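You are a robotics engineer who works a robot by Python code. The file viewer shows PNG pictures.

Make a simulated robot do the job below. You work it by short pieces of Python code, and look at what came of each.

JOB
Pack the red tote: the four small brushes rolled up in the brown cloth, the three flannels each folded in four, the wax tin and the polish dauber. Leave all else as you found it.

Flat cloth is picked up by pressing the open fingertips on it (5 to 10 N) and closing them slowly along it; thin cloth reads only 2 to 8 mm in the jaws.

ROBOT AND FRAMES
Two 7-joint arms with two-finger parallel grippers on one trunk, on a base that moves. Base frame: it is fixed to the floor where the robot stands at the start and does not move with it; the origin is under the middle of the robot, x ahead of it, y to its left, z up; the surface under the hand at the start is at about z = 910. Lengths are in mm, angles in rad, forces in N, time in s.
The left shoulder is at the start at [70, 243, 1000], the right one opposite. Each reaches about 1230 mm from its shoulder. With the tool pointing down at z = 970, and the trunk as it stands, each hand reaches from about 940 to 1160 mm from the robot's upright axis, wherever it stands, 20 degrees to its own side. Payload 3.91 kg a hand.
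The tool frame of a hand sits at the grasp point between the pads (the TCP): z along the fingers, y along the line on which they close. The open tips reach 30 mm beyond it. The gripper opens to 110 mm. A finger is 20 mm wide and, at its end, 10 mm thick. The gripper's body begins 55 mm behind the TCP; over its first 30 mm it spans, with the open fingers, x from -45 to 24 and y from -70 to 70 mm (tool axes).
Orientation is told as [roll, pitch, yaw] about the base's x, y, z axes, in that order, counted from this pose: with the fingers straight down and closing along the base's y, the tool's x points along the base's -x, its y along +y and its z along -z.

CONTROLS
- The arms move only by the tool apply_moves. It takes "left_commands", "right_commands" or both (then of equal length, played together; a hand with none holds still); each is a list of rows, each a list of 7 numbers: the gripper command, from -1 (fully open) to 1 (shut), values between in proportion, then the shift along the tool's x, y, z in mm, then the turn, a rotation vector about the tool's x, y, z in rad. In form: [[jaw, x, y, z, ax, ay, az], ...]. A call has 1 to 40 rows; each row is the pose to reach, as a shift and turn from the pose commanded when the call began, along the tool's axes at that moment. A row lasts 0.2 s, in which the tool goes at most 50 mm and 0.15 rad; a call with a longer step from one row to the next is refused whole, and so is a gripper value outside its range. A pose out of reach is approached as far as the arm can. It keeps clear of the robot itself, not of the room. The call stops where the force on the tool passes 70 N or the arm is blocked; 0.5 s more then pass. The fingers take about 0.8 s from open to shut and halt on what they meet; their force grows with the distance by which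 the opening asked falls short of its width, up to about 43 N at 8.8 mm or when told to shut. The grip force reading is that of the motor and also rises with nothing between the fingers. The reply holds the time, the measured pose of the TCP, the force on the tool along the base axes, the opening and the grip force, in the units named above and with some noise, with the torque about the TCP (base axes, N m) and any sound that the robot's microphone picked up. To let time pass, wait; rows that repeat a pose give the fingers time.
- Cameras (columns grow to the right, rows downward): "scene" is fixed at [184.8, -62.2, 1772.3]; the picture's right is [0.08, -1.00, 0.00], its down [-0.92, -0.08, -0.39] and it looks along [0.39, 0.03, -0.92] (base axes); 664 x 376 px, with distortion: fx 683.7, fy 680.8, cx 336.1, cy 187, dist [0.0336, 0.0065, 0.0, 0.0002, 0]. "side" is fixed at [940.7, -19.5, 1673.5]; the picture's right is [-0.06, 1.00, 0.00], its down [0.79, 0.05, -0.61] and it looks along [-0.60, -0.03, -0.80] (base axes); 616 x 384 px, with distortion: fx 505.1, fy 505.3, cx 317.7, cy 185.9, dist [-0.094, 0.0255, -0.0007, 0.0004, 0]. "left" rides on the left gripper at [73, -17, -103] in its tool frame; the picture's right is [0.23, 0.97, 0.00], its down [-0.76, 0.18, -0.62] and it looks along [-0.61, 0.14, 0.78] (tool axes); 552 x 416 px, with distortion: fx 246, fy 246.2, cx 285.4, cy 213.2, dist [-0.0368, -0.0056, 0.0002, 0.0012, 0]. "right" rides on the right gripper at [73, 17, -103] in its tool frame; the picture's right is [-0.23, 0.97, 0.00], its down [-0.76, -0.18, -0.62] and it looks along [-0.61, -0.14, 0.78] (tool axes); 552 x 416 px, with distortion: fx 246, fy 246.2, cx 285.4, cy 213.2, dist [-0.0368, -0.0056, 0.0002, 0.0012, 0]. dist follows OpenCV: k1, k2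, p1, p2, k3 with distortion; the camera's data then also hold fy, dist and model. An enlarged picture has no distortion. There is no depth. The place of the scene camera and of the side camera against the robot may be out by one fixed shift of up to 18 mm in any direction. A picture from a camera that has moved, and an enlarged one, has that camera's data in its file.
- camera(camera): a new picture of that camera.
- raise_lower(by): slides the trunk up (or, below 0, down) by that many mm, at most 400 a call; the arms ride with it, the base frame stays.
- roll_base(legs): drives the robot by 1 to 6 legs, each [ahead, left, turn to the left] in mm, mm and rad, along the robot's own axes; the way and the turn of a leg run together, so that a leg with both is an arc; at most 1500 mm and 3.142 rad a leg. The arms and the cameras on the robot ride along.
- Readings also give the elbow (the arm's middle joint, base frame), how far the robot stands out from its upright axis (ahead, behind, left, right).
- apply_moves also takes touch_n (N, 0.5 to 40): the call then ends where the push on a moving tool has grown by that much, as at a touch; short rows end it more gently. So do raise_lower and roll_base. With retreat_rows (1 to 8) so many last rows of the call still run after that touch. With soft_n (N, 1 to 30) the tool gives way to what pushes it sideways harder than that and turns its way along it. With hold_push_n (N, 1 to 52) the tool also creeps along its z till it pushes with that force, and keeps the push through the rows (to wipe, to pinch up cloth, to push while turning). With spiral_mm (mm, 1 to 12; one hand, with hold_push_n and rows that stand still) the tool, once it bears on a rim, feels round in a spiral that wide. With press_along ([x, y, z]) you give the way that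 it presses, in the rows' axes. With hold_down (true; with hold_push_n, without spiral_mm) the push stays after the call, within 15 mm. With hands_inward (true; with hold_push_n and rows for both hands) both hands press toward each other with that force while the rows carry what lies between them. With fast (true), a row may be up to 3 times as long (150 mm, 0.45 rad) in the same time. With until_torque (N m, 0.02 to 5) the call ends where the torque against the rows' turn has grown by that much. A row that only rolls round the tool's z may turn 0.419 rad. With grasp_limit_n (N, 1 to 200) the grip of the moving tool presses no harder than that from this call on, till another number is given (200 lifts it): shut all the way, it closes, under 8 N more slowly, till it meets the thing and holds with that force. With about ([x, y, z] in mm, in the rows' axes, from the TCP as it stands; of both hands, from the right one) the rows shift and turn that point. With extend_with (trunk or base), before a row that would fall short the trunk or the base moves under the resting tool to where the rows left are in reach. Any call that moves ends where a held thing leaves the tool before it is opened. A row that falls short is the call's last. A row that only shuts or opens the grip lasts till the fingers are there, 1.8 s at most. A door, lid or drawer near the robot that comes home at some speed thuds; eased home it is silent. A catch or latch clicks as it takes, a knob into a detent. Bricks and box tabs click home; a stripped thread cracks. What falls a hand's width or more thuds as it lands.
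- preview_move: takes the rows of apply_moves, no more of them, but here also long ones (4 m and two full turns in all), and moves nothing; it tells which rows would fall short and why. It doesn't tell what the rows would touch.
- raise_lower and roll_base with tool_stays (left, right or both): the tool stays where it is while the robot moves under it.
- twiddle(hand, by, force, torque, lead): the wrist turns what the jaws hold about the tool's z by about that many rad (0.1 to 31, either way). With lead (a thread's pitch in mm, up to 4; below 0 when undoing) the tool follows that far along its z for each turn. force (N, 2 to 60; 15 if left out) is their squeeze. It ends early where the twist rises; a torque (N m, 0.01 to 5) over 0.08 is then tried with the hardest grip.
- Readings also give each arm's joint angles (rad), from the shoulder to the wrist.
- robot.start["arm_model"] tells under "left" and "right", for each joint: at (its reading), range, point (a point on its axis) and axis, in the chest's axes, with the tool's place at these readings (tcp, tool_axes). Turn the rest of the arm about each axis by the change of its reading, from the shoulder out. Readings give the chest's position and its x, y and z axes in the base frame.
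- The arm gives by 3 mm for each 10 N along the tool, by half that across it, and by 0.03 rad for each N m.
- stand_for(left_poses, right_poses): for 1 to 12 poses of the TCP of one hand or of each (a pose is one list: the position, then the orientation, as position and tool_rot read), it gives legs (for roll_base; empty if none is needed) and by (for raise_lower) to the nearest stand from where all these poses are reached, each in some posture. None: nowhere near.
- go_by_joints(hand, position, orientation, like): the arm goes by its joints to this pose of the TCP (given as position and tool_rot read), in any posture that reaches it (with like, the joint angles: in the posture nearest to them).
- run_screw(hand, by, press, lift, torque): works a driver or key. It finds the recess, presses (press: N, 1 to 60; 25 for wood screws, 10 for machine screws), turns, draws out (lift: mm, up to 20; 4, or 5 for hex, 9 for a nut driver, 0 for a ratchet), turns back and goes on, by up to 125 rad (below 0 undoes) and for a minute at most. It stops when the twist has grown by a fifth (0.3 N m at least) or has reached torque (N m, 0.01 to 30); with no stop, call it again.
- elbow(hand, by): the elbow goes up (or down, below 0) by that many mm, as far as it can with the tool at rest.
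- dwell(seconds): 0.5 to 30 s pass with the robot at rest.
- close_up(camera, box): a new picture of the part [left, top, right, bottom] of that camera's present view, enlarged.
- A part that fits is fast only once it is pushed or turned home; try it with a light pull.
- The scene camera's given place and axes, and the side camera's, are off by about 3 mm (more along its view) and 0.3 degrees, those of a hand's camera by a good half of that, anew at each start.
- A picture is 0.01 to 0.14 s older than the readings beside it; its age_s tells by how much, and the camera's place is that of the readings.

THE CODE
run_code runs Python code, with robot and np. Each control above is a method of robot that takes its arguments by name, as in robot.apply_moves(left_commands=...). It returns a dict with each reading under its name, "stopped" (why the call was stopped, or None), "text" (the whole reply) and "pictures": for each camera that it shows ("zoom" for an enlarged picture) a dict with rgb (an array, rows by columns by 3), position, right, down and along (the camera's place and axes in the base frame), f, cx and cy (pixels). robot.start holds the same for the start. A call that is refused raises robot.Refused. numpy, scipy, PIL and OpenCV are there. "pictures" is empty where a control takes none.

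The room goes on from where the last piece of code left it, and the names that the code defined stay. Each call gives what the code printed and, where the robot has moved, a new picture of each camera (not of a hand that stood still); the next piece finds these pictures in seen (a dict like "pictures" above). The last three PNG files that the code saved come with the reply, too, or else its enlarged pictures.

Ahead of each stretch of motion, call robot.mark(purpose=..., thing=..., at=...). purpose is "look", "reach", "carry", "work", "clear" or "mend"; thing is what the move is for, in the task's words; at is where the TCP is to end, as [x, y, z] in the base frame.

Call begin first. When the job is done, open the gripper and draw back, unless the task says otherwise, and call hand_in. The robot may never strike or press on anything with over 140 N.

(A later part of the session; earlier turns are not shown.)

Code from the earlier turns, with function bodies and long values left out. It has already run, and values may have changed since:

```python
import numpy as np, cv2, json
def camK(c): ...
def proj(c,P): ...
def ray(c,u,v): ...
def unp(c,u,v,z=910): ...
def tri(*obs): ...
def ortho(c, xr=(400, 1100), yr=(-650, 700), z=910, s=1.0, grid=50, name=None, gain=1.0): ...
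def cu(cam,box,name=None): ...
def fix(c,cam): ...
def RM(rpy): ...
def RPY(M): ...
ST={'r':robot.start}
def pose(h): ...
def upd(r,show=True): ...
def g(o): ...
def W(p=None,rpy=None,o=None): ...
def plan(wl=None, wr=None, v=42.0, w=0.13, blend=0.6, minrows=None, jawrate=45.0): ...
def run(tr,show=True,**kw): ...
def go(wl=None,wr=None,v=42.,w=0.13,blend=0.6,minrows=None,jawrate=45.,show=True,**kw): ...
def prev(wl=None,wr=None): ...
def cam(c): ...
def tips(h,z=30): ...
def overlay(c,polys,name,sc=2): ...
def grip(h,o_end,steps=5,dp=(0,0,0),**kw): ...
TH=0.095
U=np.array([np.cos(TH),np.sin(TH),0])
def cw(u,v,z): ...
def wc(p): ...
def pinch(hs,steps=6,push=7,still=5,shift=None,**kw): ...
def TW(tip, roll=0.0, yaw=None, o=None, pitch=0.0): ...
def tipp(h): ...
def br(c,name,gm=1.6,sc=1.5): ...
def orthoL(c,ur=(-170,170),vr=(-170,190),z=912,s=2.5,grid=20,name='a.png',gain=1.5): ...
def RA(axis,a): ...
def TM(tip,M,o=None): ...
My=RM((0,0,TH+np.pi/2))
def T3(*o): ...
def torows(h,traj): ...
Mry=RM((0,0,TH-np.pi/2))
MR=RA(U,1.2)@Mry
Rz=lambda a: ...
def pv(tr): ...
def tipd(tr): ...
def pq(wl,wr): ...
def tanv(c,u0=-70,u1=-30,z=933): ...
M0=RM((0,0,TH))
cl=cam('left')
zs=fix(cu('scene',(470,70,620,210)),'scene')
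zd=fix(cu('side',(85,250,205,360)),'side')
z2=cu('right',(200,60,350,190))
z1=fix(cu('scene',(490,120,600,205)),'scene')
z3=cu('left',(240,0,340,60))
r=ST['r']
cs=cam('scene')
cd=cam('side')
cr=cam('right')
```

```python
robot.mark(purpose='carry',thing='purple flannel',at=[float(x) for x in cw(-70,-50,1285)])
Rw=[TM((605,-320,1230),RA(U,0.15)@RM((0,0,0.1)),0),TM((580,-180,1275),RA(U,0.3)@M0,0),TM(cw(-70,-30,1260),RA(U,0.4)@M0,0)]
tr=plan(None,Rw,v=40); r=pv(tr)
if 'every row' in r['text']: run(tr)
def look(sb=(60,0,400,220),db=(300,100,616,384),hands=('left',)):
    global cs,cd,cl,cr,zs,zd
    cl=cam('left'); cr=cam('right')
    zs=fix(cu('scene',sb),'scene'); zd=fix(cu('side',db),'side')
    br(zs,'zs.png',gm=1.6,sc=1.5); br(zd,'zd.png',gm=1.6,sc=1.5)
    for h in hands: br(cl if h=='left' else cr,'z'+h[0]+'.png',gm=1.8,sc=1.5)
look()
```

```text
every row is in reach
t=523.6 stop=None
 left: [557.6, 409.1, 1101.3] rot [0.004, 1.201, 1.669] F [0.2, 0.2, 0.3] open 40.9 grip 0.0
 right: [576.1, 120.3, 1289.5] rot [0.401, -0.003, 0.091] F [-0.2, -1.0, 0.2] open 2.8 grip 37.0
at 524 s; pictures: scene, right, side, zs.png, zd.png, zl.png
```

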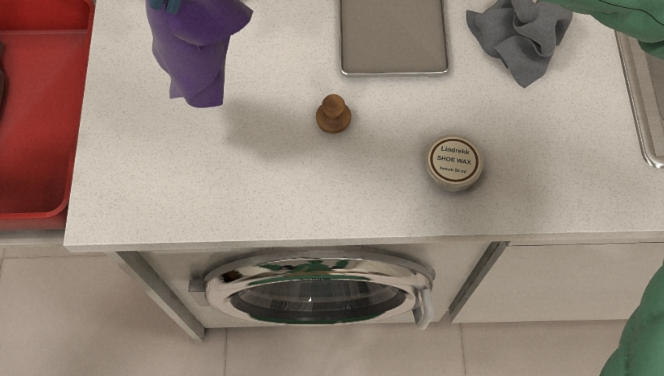

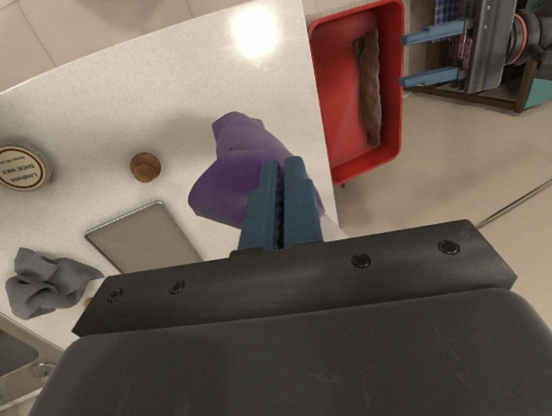

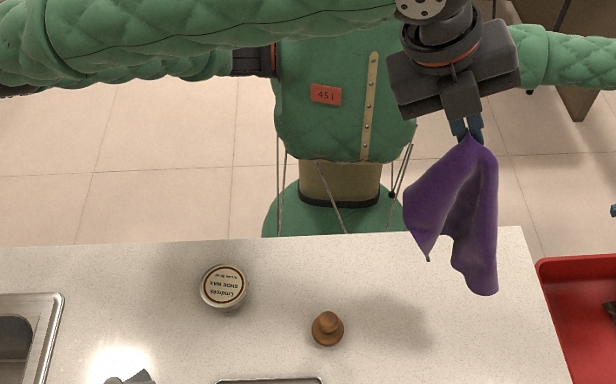

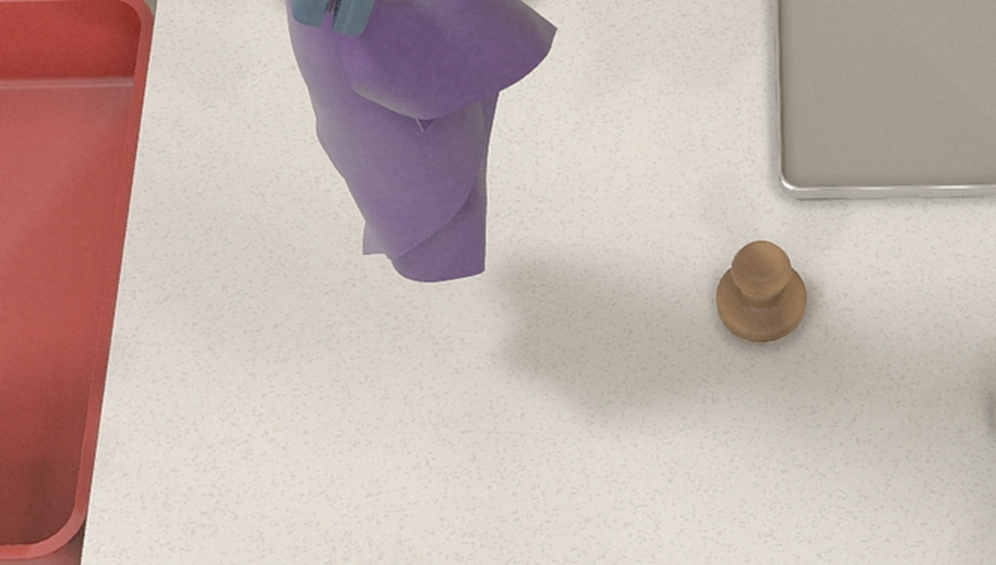

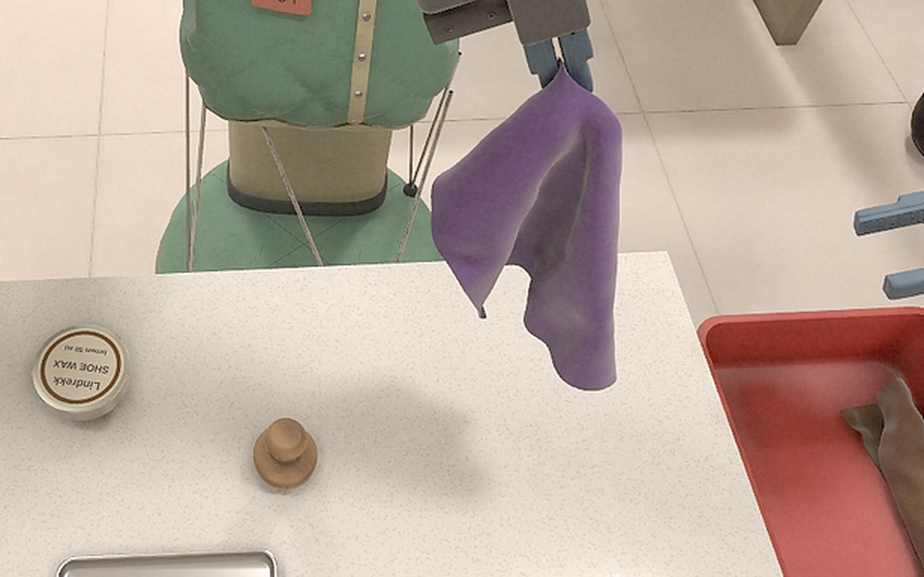

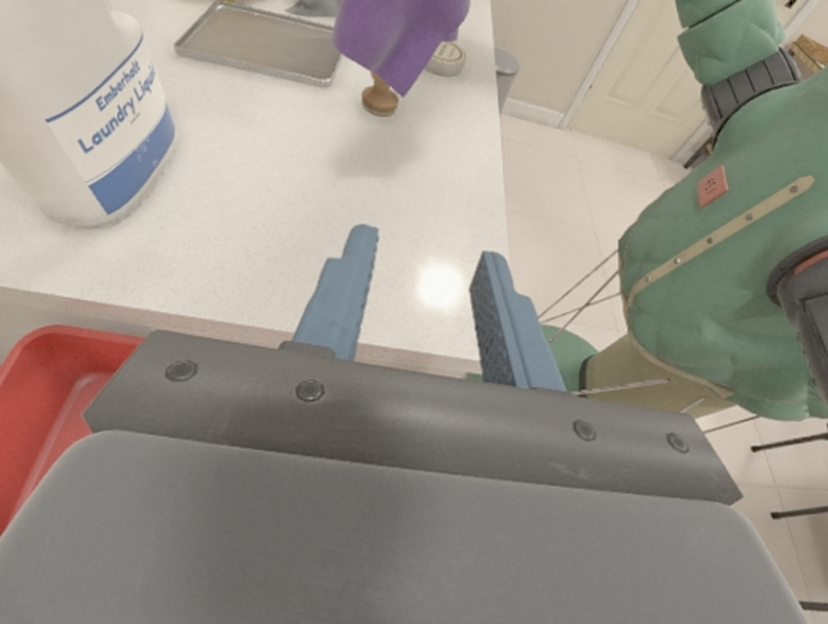

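```python
z1=cu('left',(205,0,330,90)); br(z1,'z1.png',gm=1.8,sc=1.5)
z2=fix(cu('scene',(140,30,250,120)),'scene'); br(z2,'z2.png',gm=1.8,sc=1.5)
z3=fix(cu('side',(390,180,520,310)),'side'); br(z3,'z3.png',gm=1.8,sc=1.5)
k=1.5
print(T3((cl,404/k,96/k),(zs,363/k,254/k)))
```

```text
(array([ -35.2,    7.4, 1035.8]), array([1.6, 1.6]))
at 525 s; pictures: z1.png, z2.png, z3.png
```

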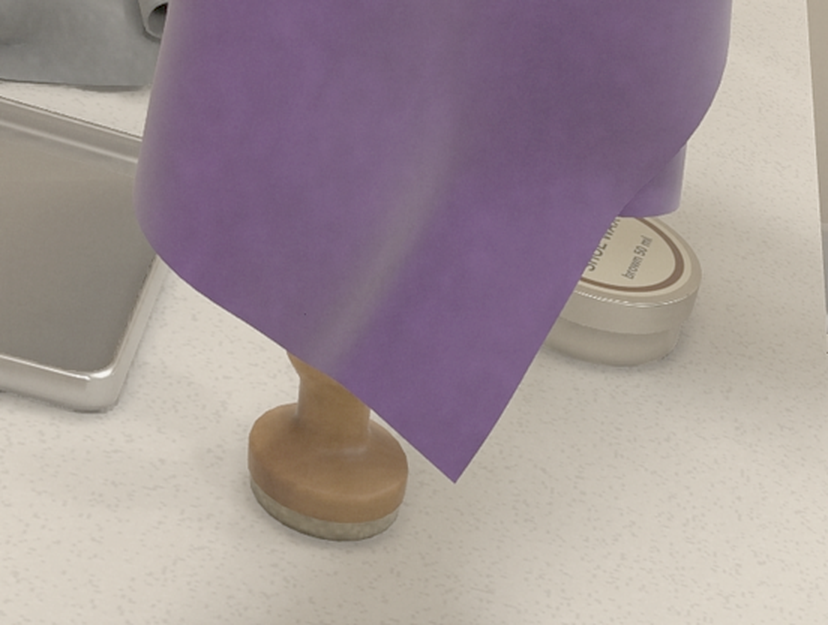

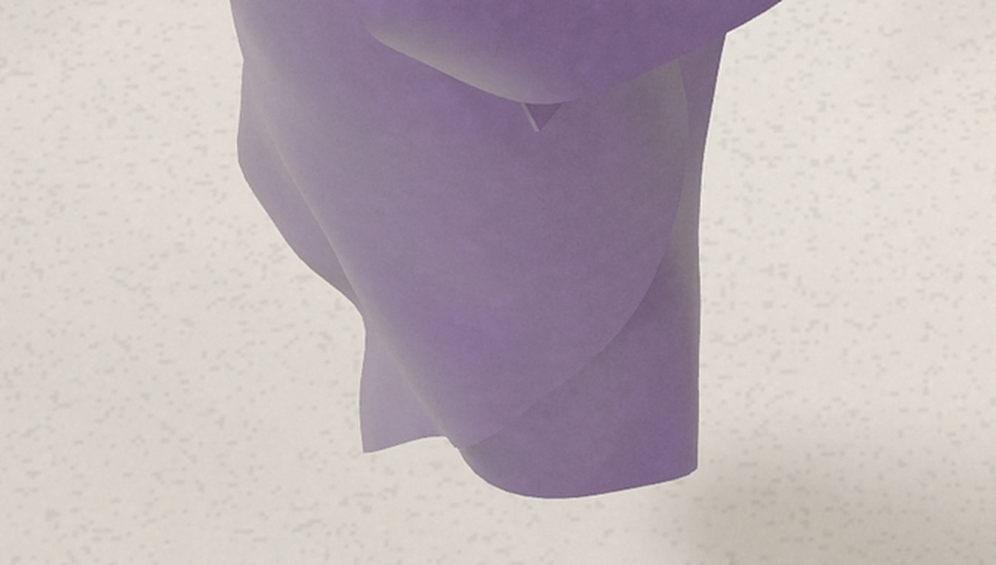

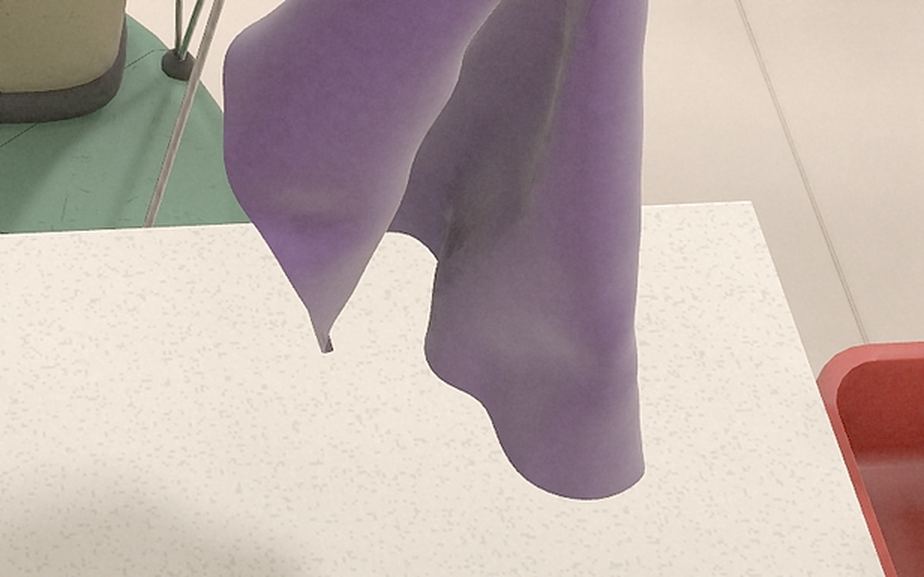

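```python
robot.mark(purpose='reach',thing='purple flannel',at=[float(x) for x in cw(-50,90,1060)])
MLa=Rz(0.2)@RA(U,-1.3)@My
Rw=[TM(cw(-90,0,1260),RA(U,0.4)@RM((0,0,TH-1.35)),0)]
Lw=[TM(cw(-62,70,1046),MLa,36)]
tr=plan(Lw,Rw,v=30,w=0.13); r=pv(tr)
if 'every row' in r['text']: run(tr)
look(sb=(100,0,330,180),db=(380,100,600,340))
```

```text
every row is in reach
t=528.6 stop=None
 left: [564.2, 261.0, 1053.4] rot [-0.007, 1.299, 1.861] F [0.1, 0.5, 0.3] open 37.9 grip 0.0
 right: [552.5, 148.9, 1287.4] rot [0.091, 0.391, -1.234] F [-0.4, -1.1, 0.2] open 2.8 grip 36.1
at 529 s; pictures: scene, right, left, side, zs.png, zd.png, zl.png
```

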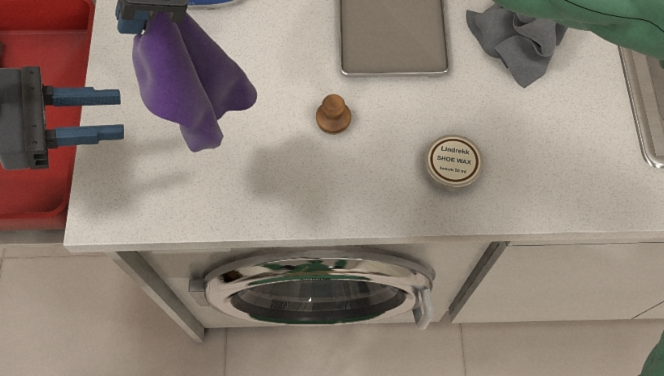

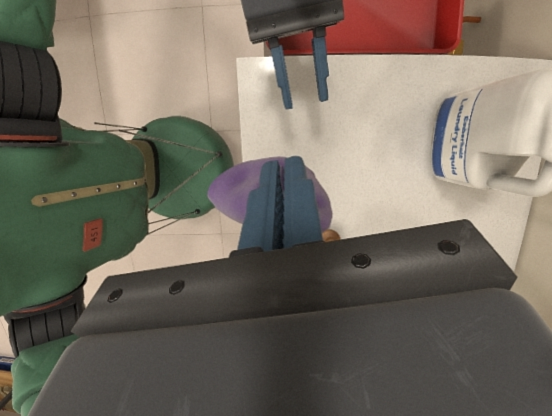

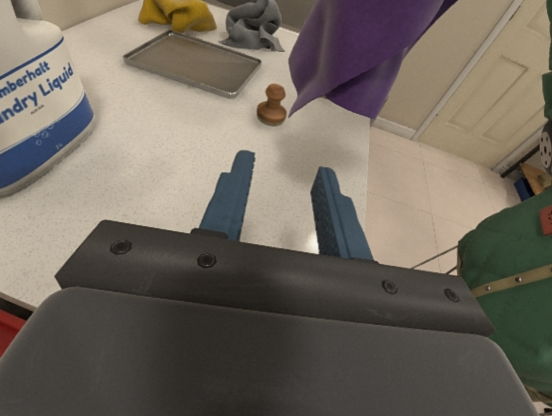

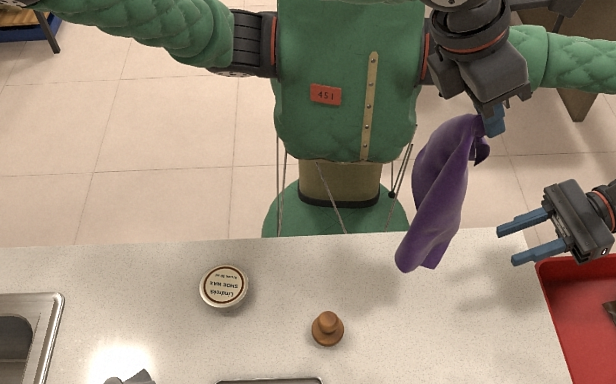

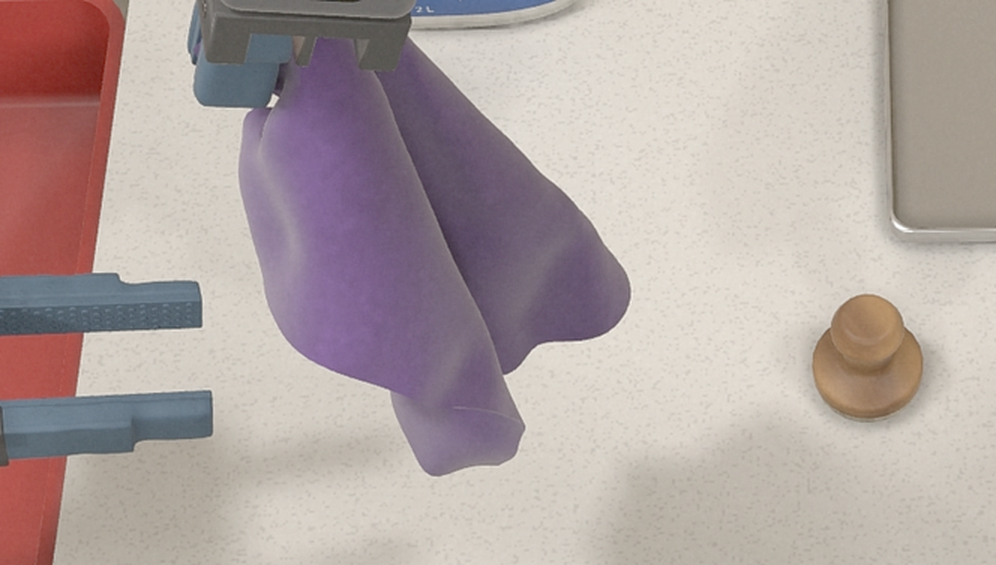

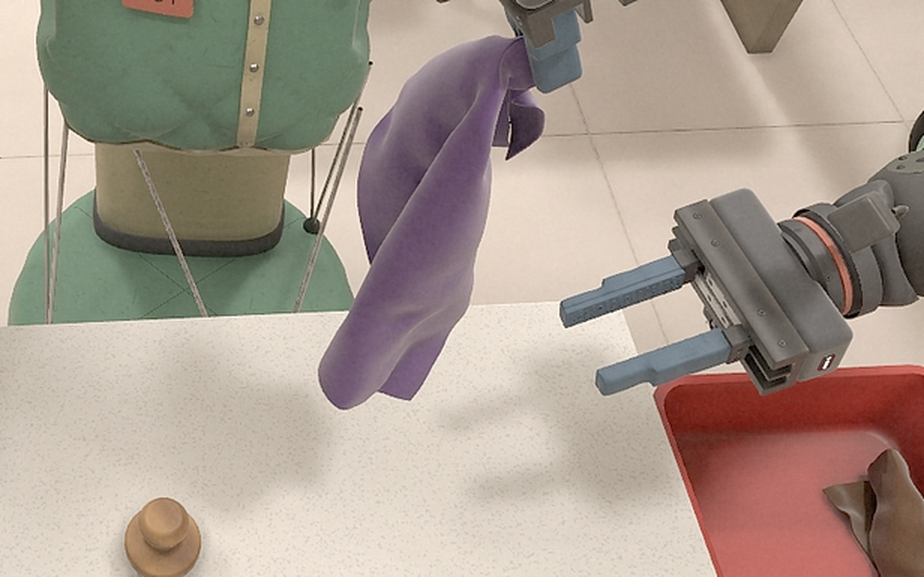

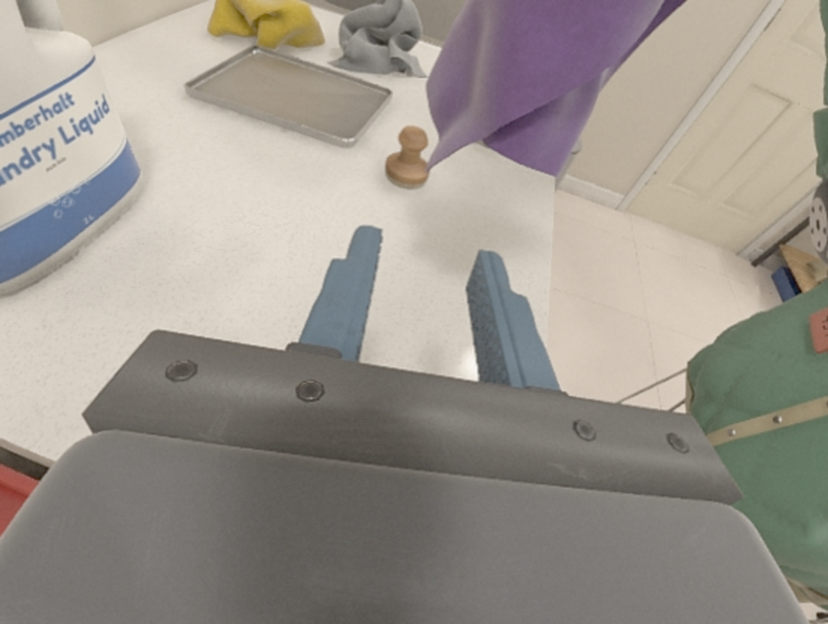

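```python
z1=cu('left',(250,40,400,140)); br(z1,'z1.png',gm=1.8,sc=1.5)
z3=fix(cu('side',(385,205,475,290)),'side'); br(z3,'z3.png',gm=1.8,sc=1.5)
print(T3((cl,428/k,169/k),(zd,411/k,400/k)))
```

```text
(array([ -41.5,  -32. , 1022. ]), array([2.5, 2.5]))
at 529 s; pictures: z1.png, z3.png
```

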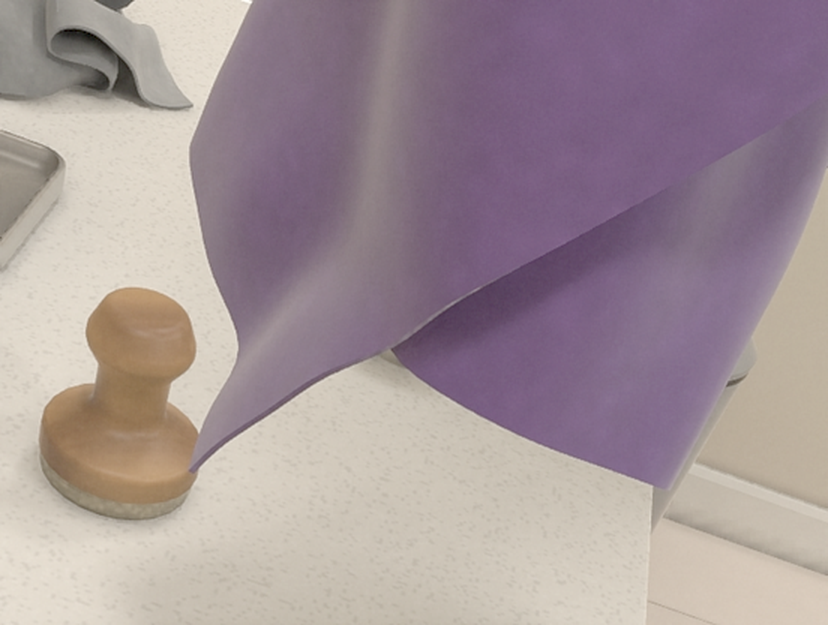

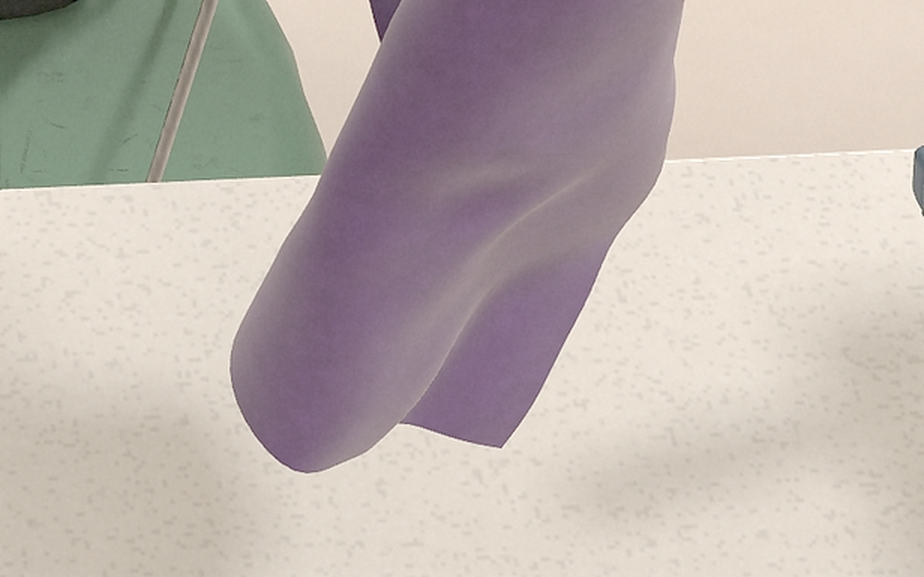

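```python
def epi(cA,pa,cB,poly):
    # best match of pixel pa in cA along polyline in cB
    best=None
    for (a,b) in zip(poly[:-1],poly[1:]):
        for t in np.linspace(0,1,30):
            q=np.array(a)*(1-t)+np.array(b)*t
            P,res=T3((cA,pa[0]/k,pa[1]/k),(cB,q[0]/k,q[1]/k))
            if best is None or res.sum()<best[1].sum(): best=(P,res,q.round())
    return best
print(T3((z1,192/k,470/k),(z3,502/k,447/k)))
edgeL=[(502,447),(560,350),(612,245),(655,180),(672,100)]
for p in ((290,402),(385,352),(480,288),(600,225)): print(p,epi(z1,p,z3,edgeL))
edgeR=[(502,447),(450,437),(400,423)]
for p in ((212,410),(238,350)): print(p,epi(z1,p,z3,edgeR))
```

```text
(array([ -40.9,  -28.5, 1019. ]), array([1., 1.]))
(290, 402) (array([ -53.9,  -17.8, 1042.4]), array([0.1, 0.1]), array([564., 343.]))
(385, 352) (array([ -65.3,   -9.7, 1058.6]), array([0., 0.]), array([607., 256.]))
(480, 288) (array([ -74.3,   -1.2, 1074.9]), array([0., 0.]), array([656., 177.]))
(600, 225) (array([ -85. ,    1.7, 1087.6]), array([0., 0.]), array([672., 100.]))
(212, 410) (array([ -39.9,  -36.2, 1025.9]), array([0., 0.]), array([475., 442.]))
(238, 350) (array([ -40.3,  -48. , 1031.5]), array([0.1, 0.1]), array([424., 430.]))
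at 529 s; pictures: none, as the robot has not moved
```

```python
robot.mark(purpose='reach',thing='purple flannel',at=[float(x) for x in cw(-49,-14,1036)])
go([TM(cw(-54,5,1036),MLa,36),TM(cw(-44,-43,1028),MLa,36),TM(cw(-44,-43,1028),MLa,0)],None,v=[30,18,18],minrows=[1,1,4])
z1=cu('left',(220,70,380,220)); br(z1,'z1.png',gm=1.8,sc=1.2)
z3=fix(cu('side',(385,205,475,290)),'side'); br(z3,'z3.png',gm=1.8,sc=1.2)
```

```text
t=532.4 stop=None
 left: [593.3, 149.5, 1036.4] rot [0.023, 1.302, 1.887] F [0.1, 0.3, 0.3] open 1.9 grip 42.8
 right: [552.7, 148.9, 1287.4] rot [0.091, 0.391, -1.232] F [-0.5, -1.1, 0.4] open 2.8 grip 37.1
at 533 s; pictures: scene, left, side, z1.png, z3.png
```

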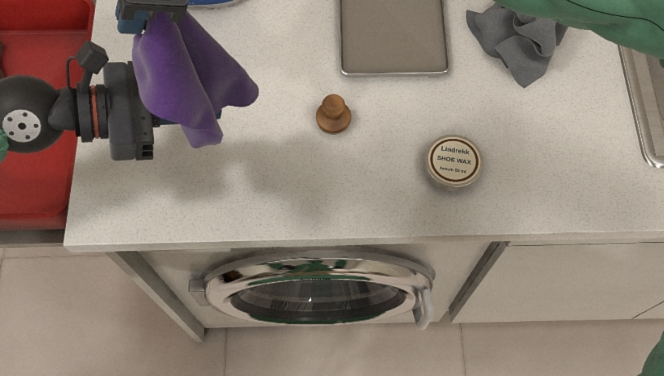

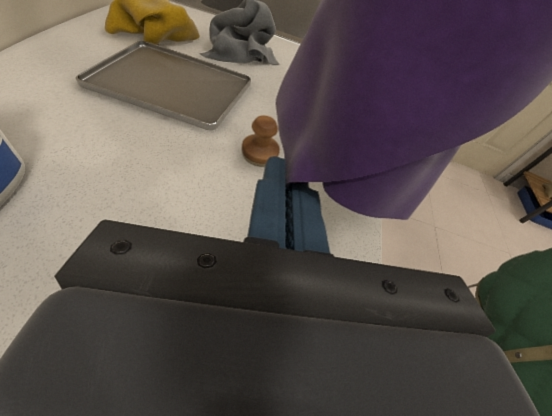

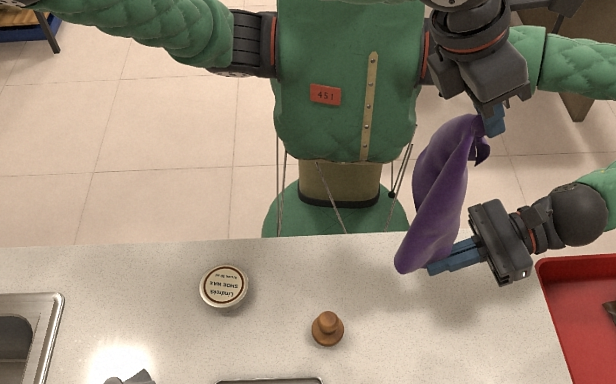

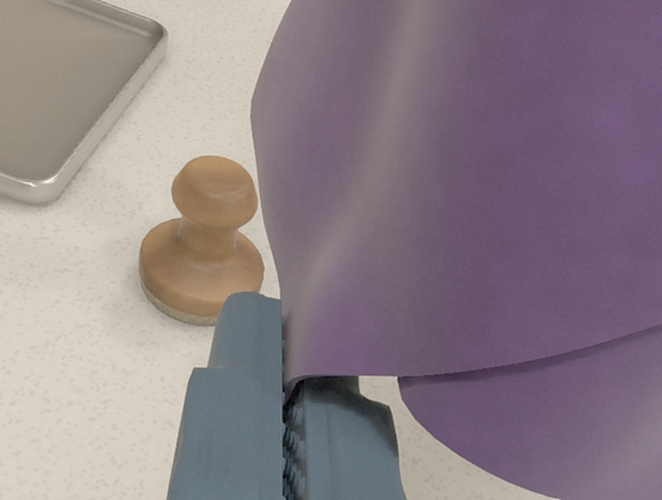

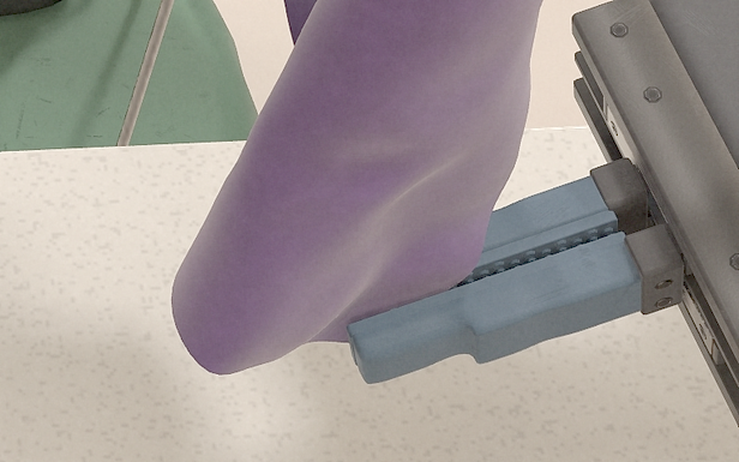

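```python
robot.mark(purpose='work',thing='purple flannel',at=[float(x) for x in cw(-60,88,1294)])
MRa=RA(U,0.4)@RM((0,0,TH-1.35))
Lw=[TM(cw(-55,50,1080),Rz(0.1)@RA(U,-1.0)@My,0),TM(cw(-60,92,1180),RA(U,-0.6)@My,0),TM(cw(-60,80,1262),RA(U,-0.3)@My,0)]
Rw=[TM(cw(-80,-70,1245),RA(U,0.6)@RM((0,0,TH-1.45)),0),TM(cw(-72,-122,1195),RA(U,0.8)@Mry,0),TM(cw(-70,-105,1145),RA(U,1.0)@Mry,0)]
tr=plan(Lw,Rw,v=32,w=0.13); print(tipd(tr)); r=pv(tr)
if 'every row' in r['text']:
    run(tr)
    look(sb=(60,0,380,200),db=(350,80,616,340),hands=('right',))
```

```text
[236. 221. 205. 200. 198. 192. 191. 199. 207. 206. 209. 217. 219.]
every row is in reach
t=536.1 stop=None
 left: [571.3, 251.1, 1290.1] rot [-0.003, 0.297, 1.663] F [0.4, -3.5, -3.4] open 1.9 grip 43.0
 right: [583.1, 33.8, 1162.1] rot [0.003, 1.007, -1.478] F [0.6, 3.2, 5.4] open 2.8 grip 37.0
at 536 s; pictures: scene, right, left, side, zs.png, zd.png, zr.png
```

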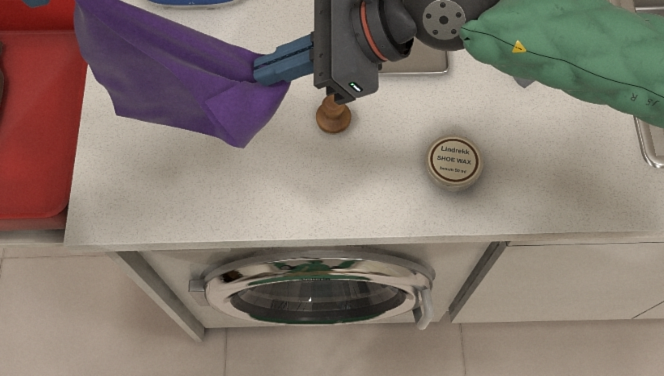

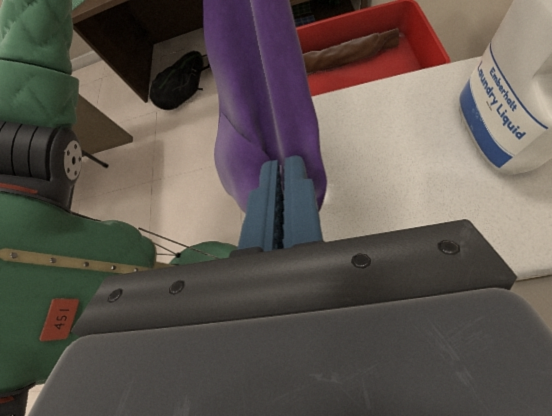

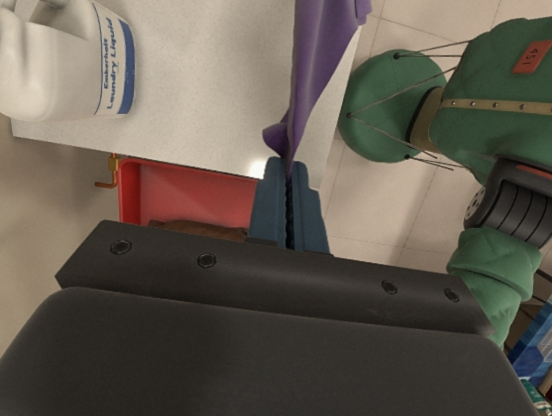

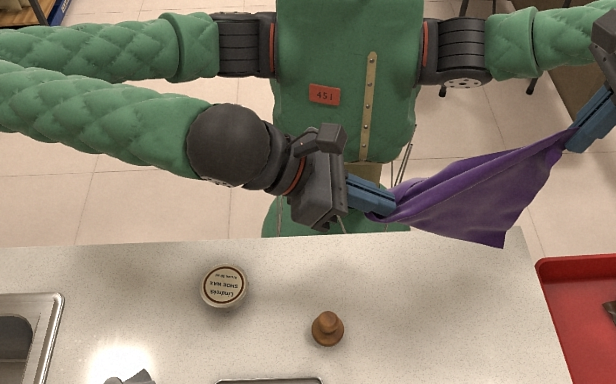

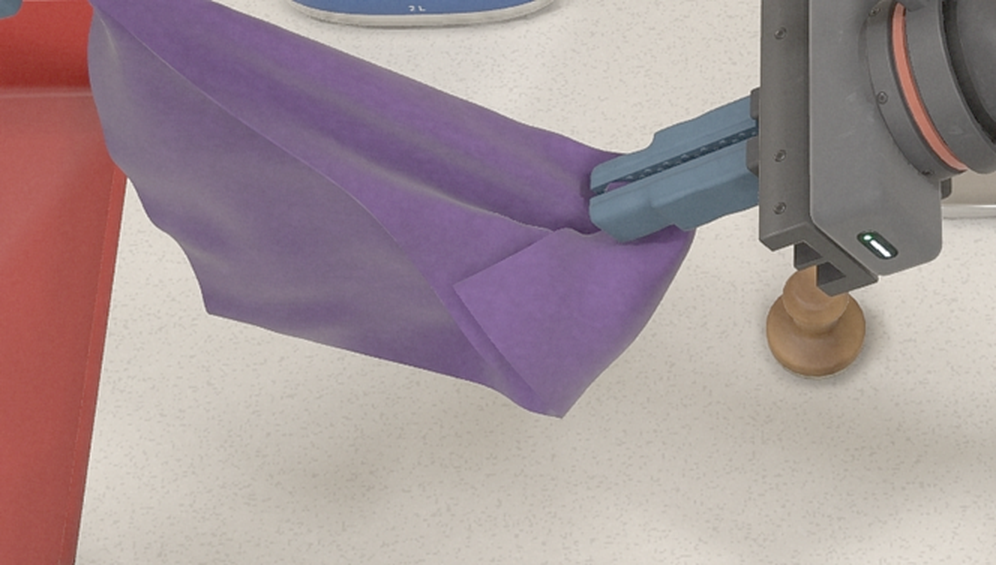

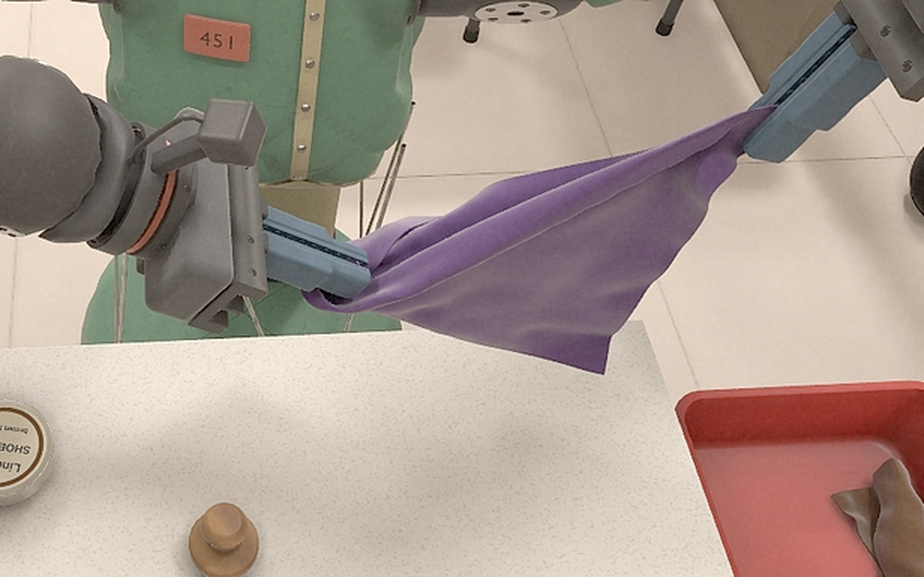

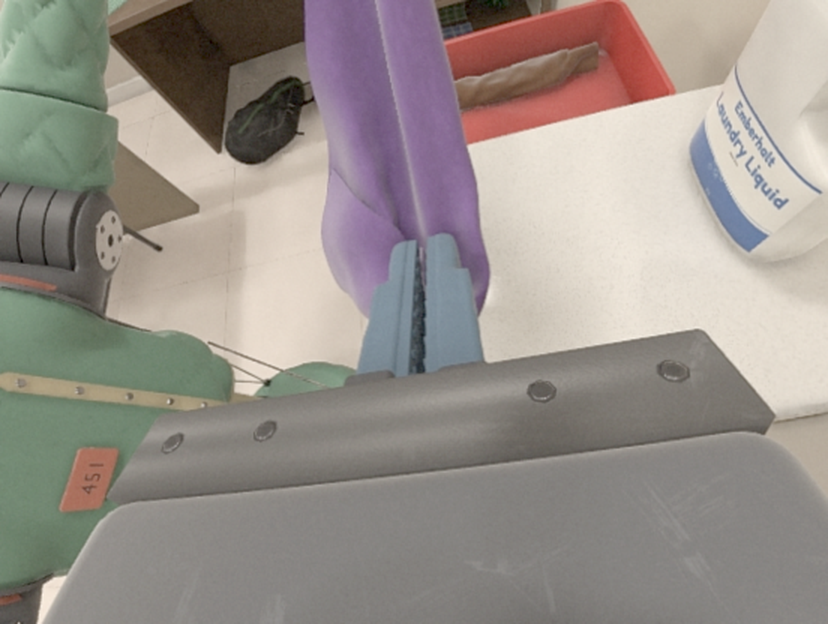

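```python
Pc=T3((zs,210/k,313/k),(zd,603/k,373/k)); print(Pc, np.linalg.norm(Pc[0]-wc(tipp('left'))))
print(T3((zs,456/k,287/k),(cr,330/k,168/k)))
robot.mark(purpose='clear',thing='purple flannel',at=[float(x) for x in cw(-65,-150,1100)])
go(None,[TM(cw(-70,-98,1143),RA(U,1.0)@Mry,36),TM(cw(-66,-135,1135),RA(U,1.1)@Mry,38),TM(cw(-62,-120,1075),MR,38)],v=30,minrows=[3,1,1])
look(sb=(20,0,260,190),db=(400,80,616,340),hands=('right',))
```

```text
(array([ -59.1,   71.7, 1044.3]), array([4.3, 4.3])) 217.25694465309977
(array([-109.2,  -51.5, 1152.1]), array([0.3, 0.3]))
t=538.6 stop=None
 left: [571.7, 251.0, 1291.1] rot [-0.004, 0.298, 1.662] F [-0.1, 0.4, -0.3] open 1.9 grip 42.9
 right: [593.6, 13.2, 1084.9] rot [-0.009, 1.196, -1.484] F [1.5, -0.6, 2.9] open 37.6 grip 0.1
at 539 s; pictures: scene, right, side, zs.png, zd.png, zr.png
```

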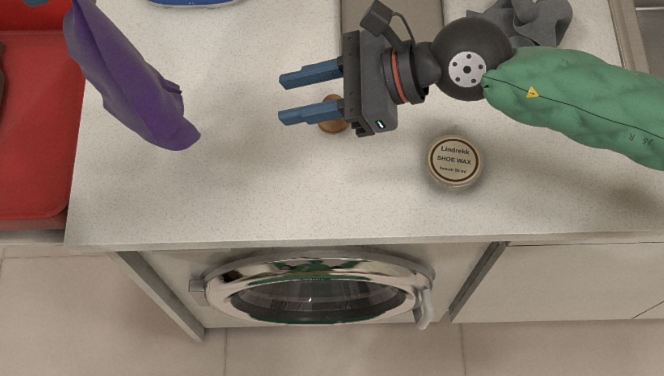

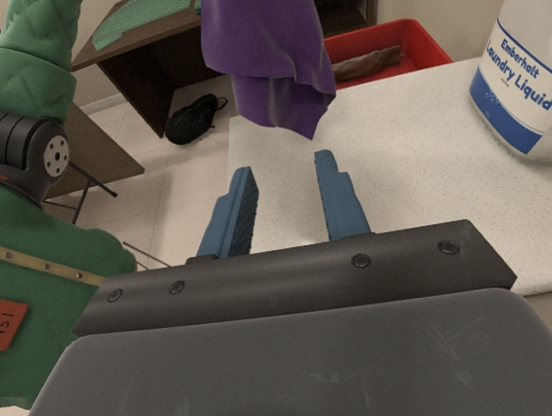

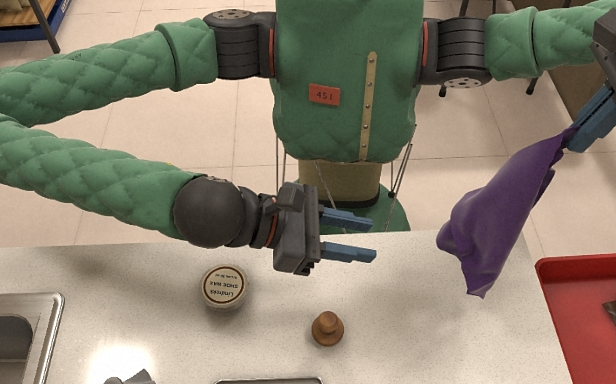

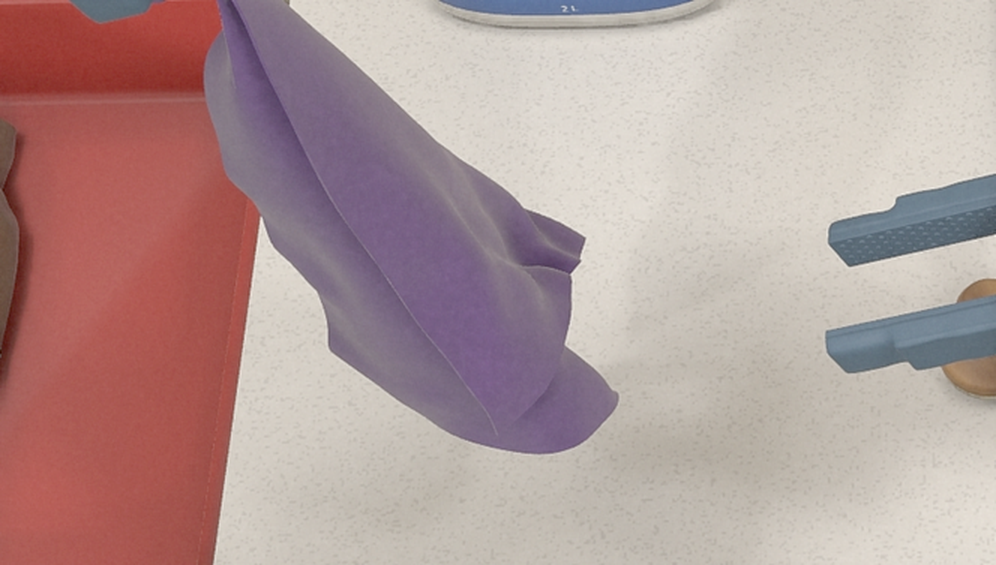

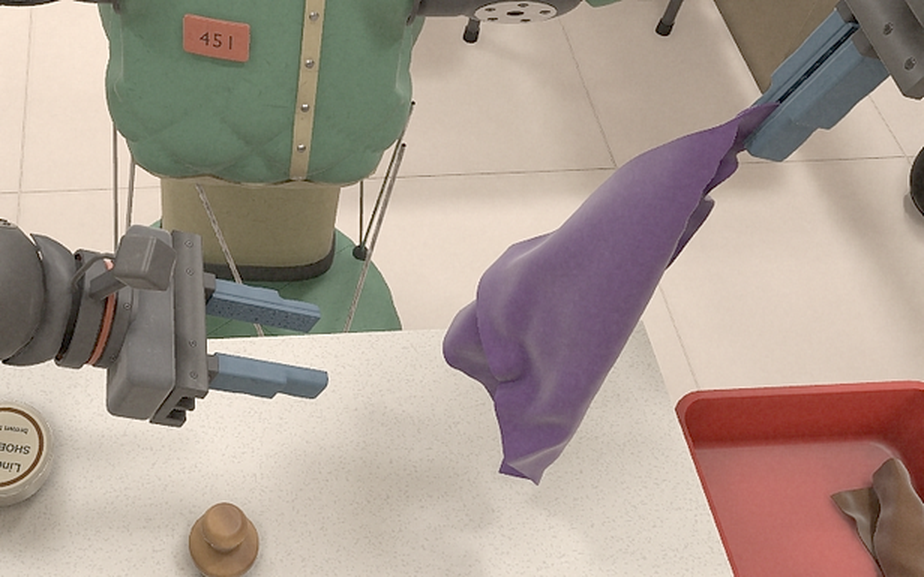

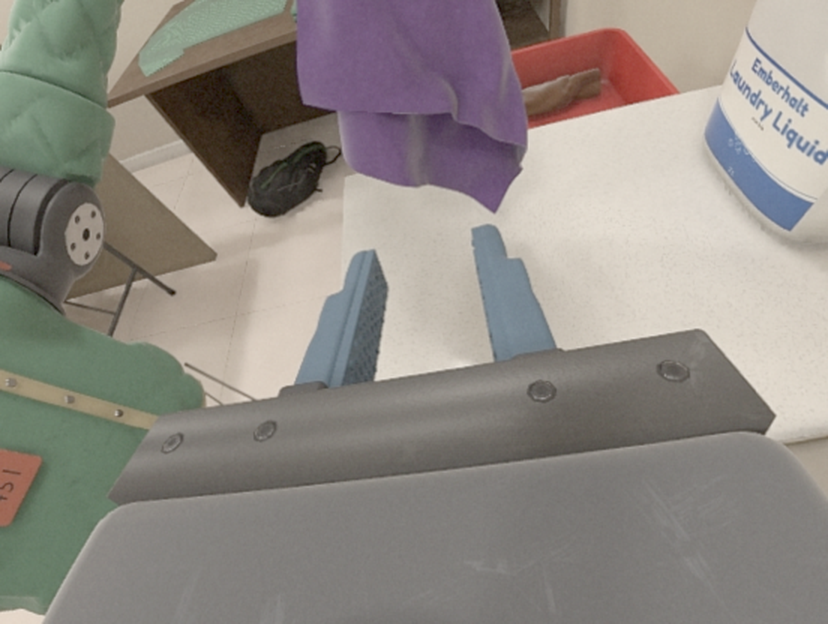

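```python
z1=fix(cu('scene',(120,80,220,165)),'scene'); br(z1,'z1.png',gm=1.8,sc=1.5)
z2=cu('right',(170,0,370,150)); br(z2,'z2.png',gm=1.8,sc=1.5)
z3=cu('left',(220,20,400,190)); br(z3,'z3.png',gm=1.8,sc=1.5)
Pc=T3((zs,498/k,436/k),(cr,301/k,103/k)); print(Pc, np.linalg.norm(Pc[0]-wc(tipp('left'))))
Pc=T3((zs,618/k,397/k),(cr,496/k,212/k)); print(Pc, np.linalg.norm(Pc[0]-wc(tipp('left'))))
Pc=T3((zs,585/k,238/k),(zd,538/k,485/k)); print(Pc, np.linalg.norm(Pc[0]-wc(tipp('left'))))
```

```text
(array([-127. ,    1.9, 1085.5]), array([0.9, 0.9])) 204.0653571775475
(array([-31.8, -10.4, 963.1]), array([15.3, 15.3])) 313.85190775268524
(array([   6.5,    2.9, 1015.2]), array([12.3, 12.3])) 267.450649653352
at 543 s; pictures: z1.png, z2.png, z3.png
```

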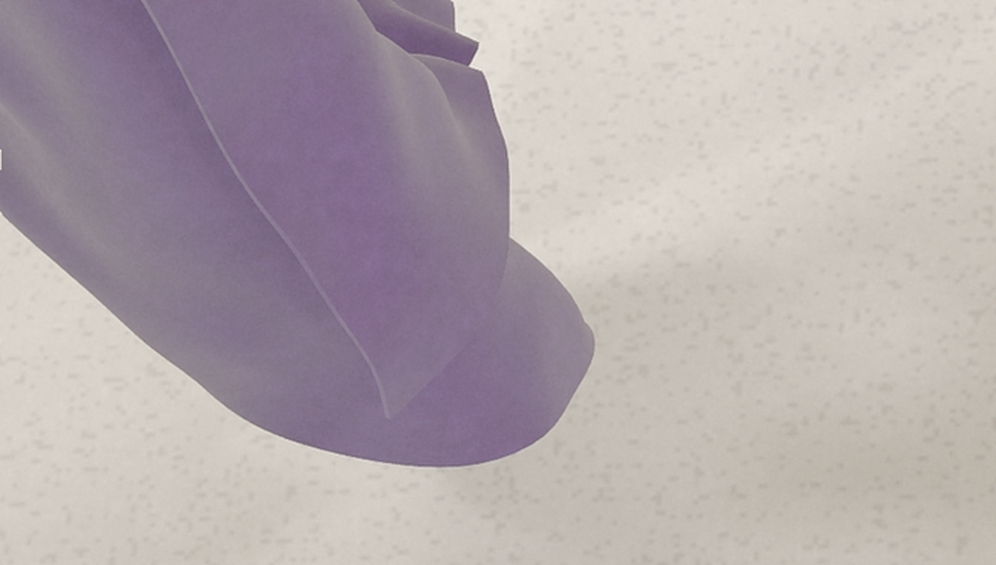

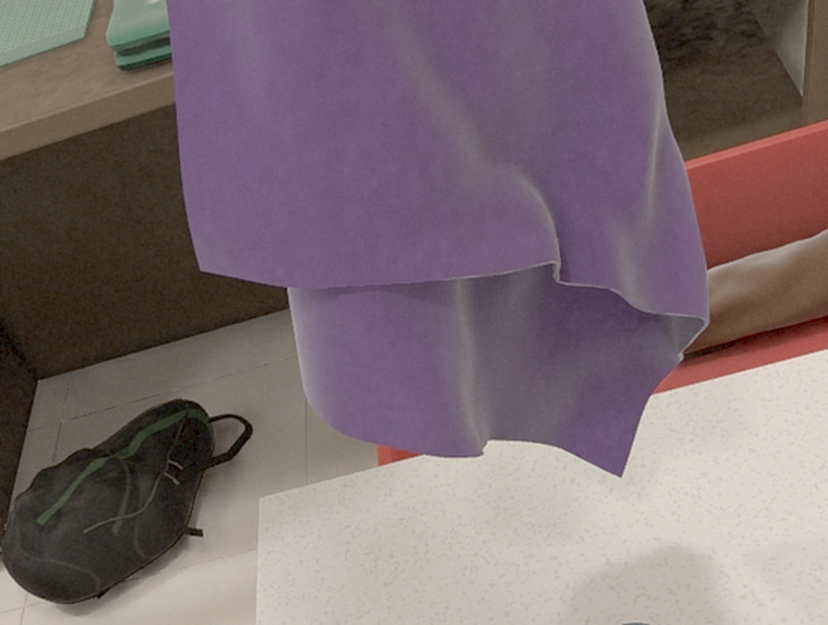

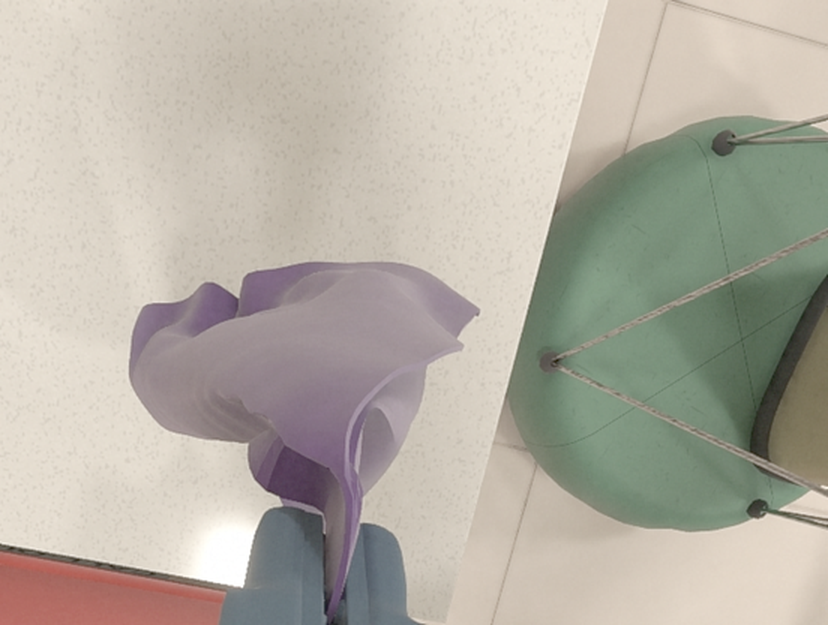

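```python
robot.mark(purpose='reach',thing='purple flannel',at=[float(x) for x in cw(-75,-90,1095)])
MRb=Rz(-0.35)@RA(U,1.3)@Mry
Lw=[TM(cw(-105,90,1262),Rz(1.4)@RA(U,-0.3)@My,0)]
Rw=[TM(cw(-68,-70,1092),MRb,36)]
tr=plan(Lw,Rw,v=30,w=0.13); r=pv(tr)
if 'every row' in r['text']: run(tr)
look(sb=(40,0,280,190),db=(400,80,616,340),hands=('right',))
```

```text
every row is in reach
t=546.7 stop=None
 left: [519.3, 249.6, 1290.5] rot [0.003, 0.298, 3.068] F [-0.2, 0.0, 0.2] open 1.9 grip 43.1
 right: [572.6, 66.0, 1100.4] rot [0.002, 1.298, -1.827] F [1.9, -0.5, 2.5] open 37.6 grip 0.1
at 547 s; pictures: scene, right, left, side, zs.png, zd.png, zr.png
```

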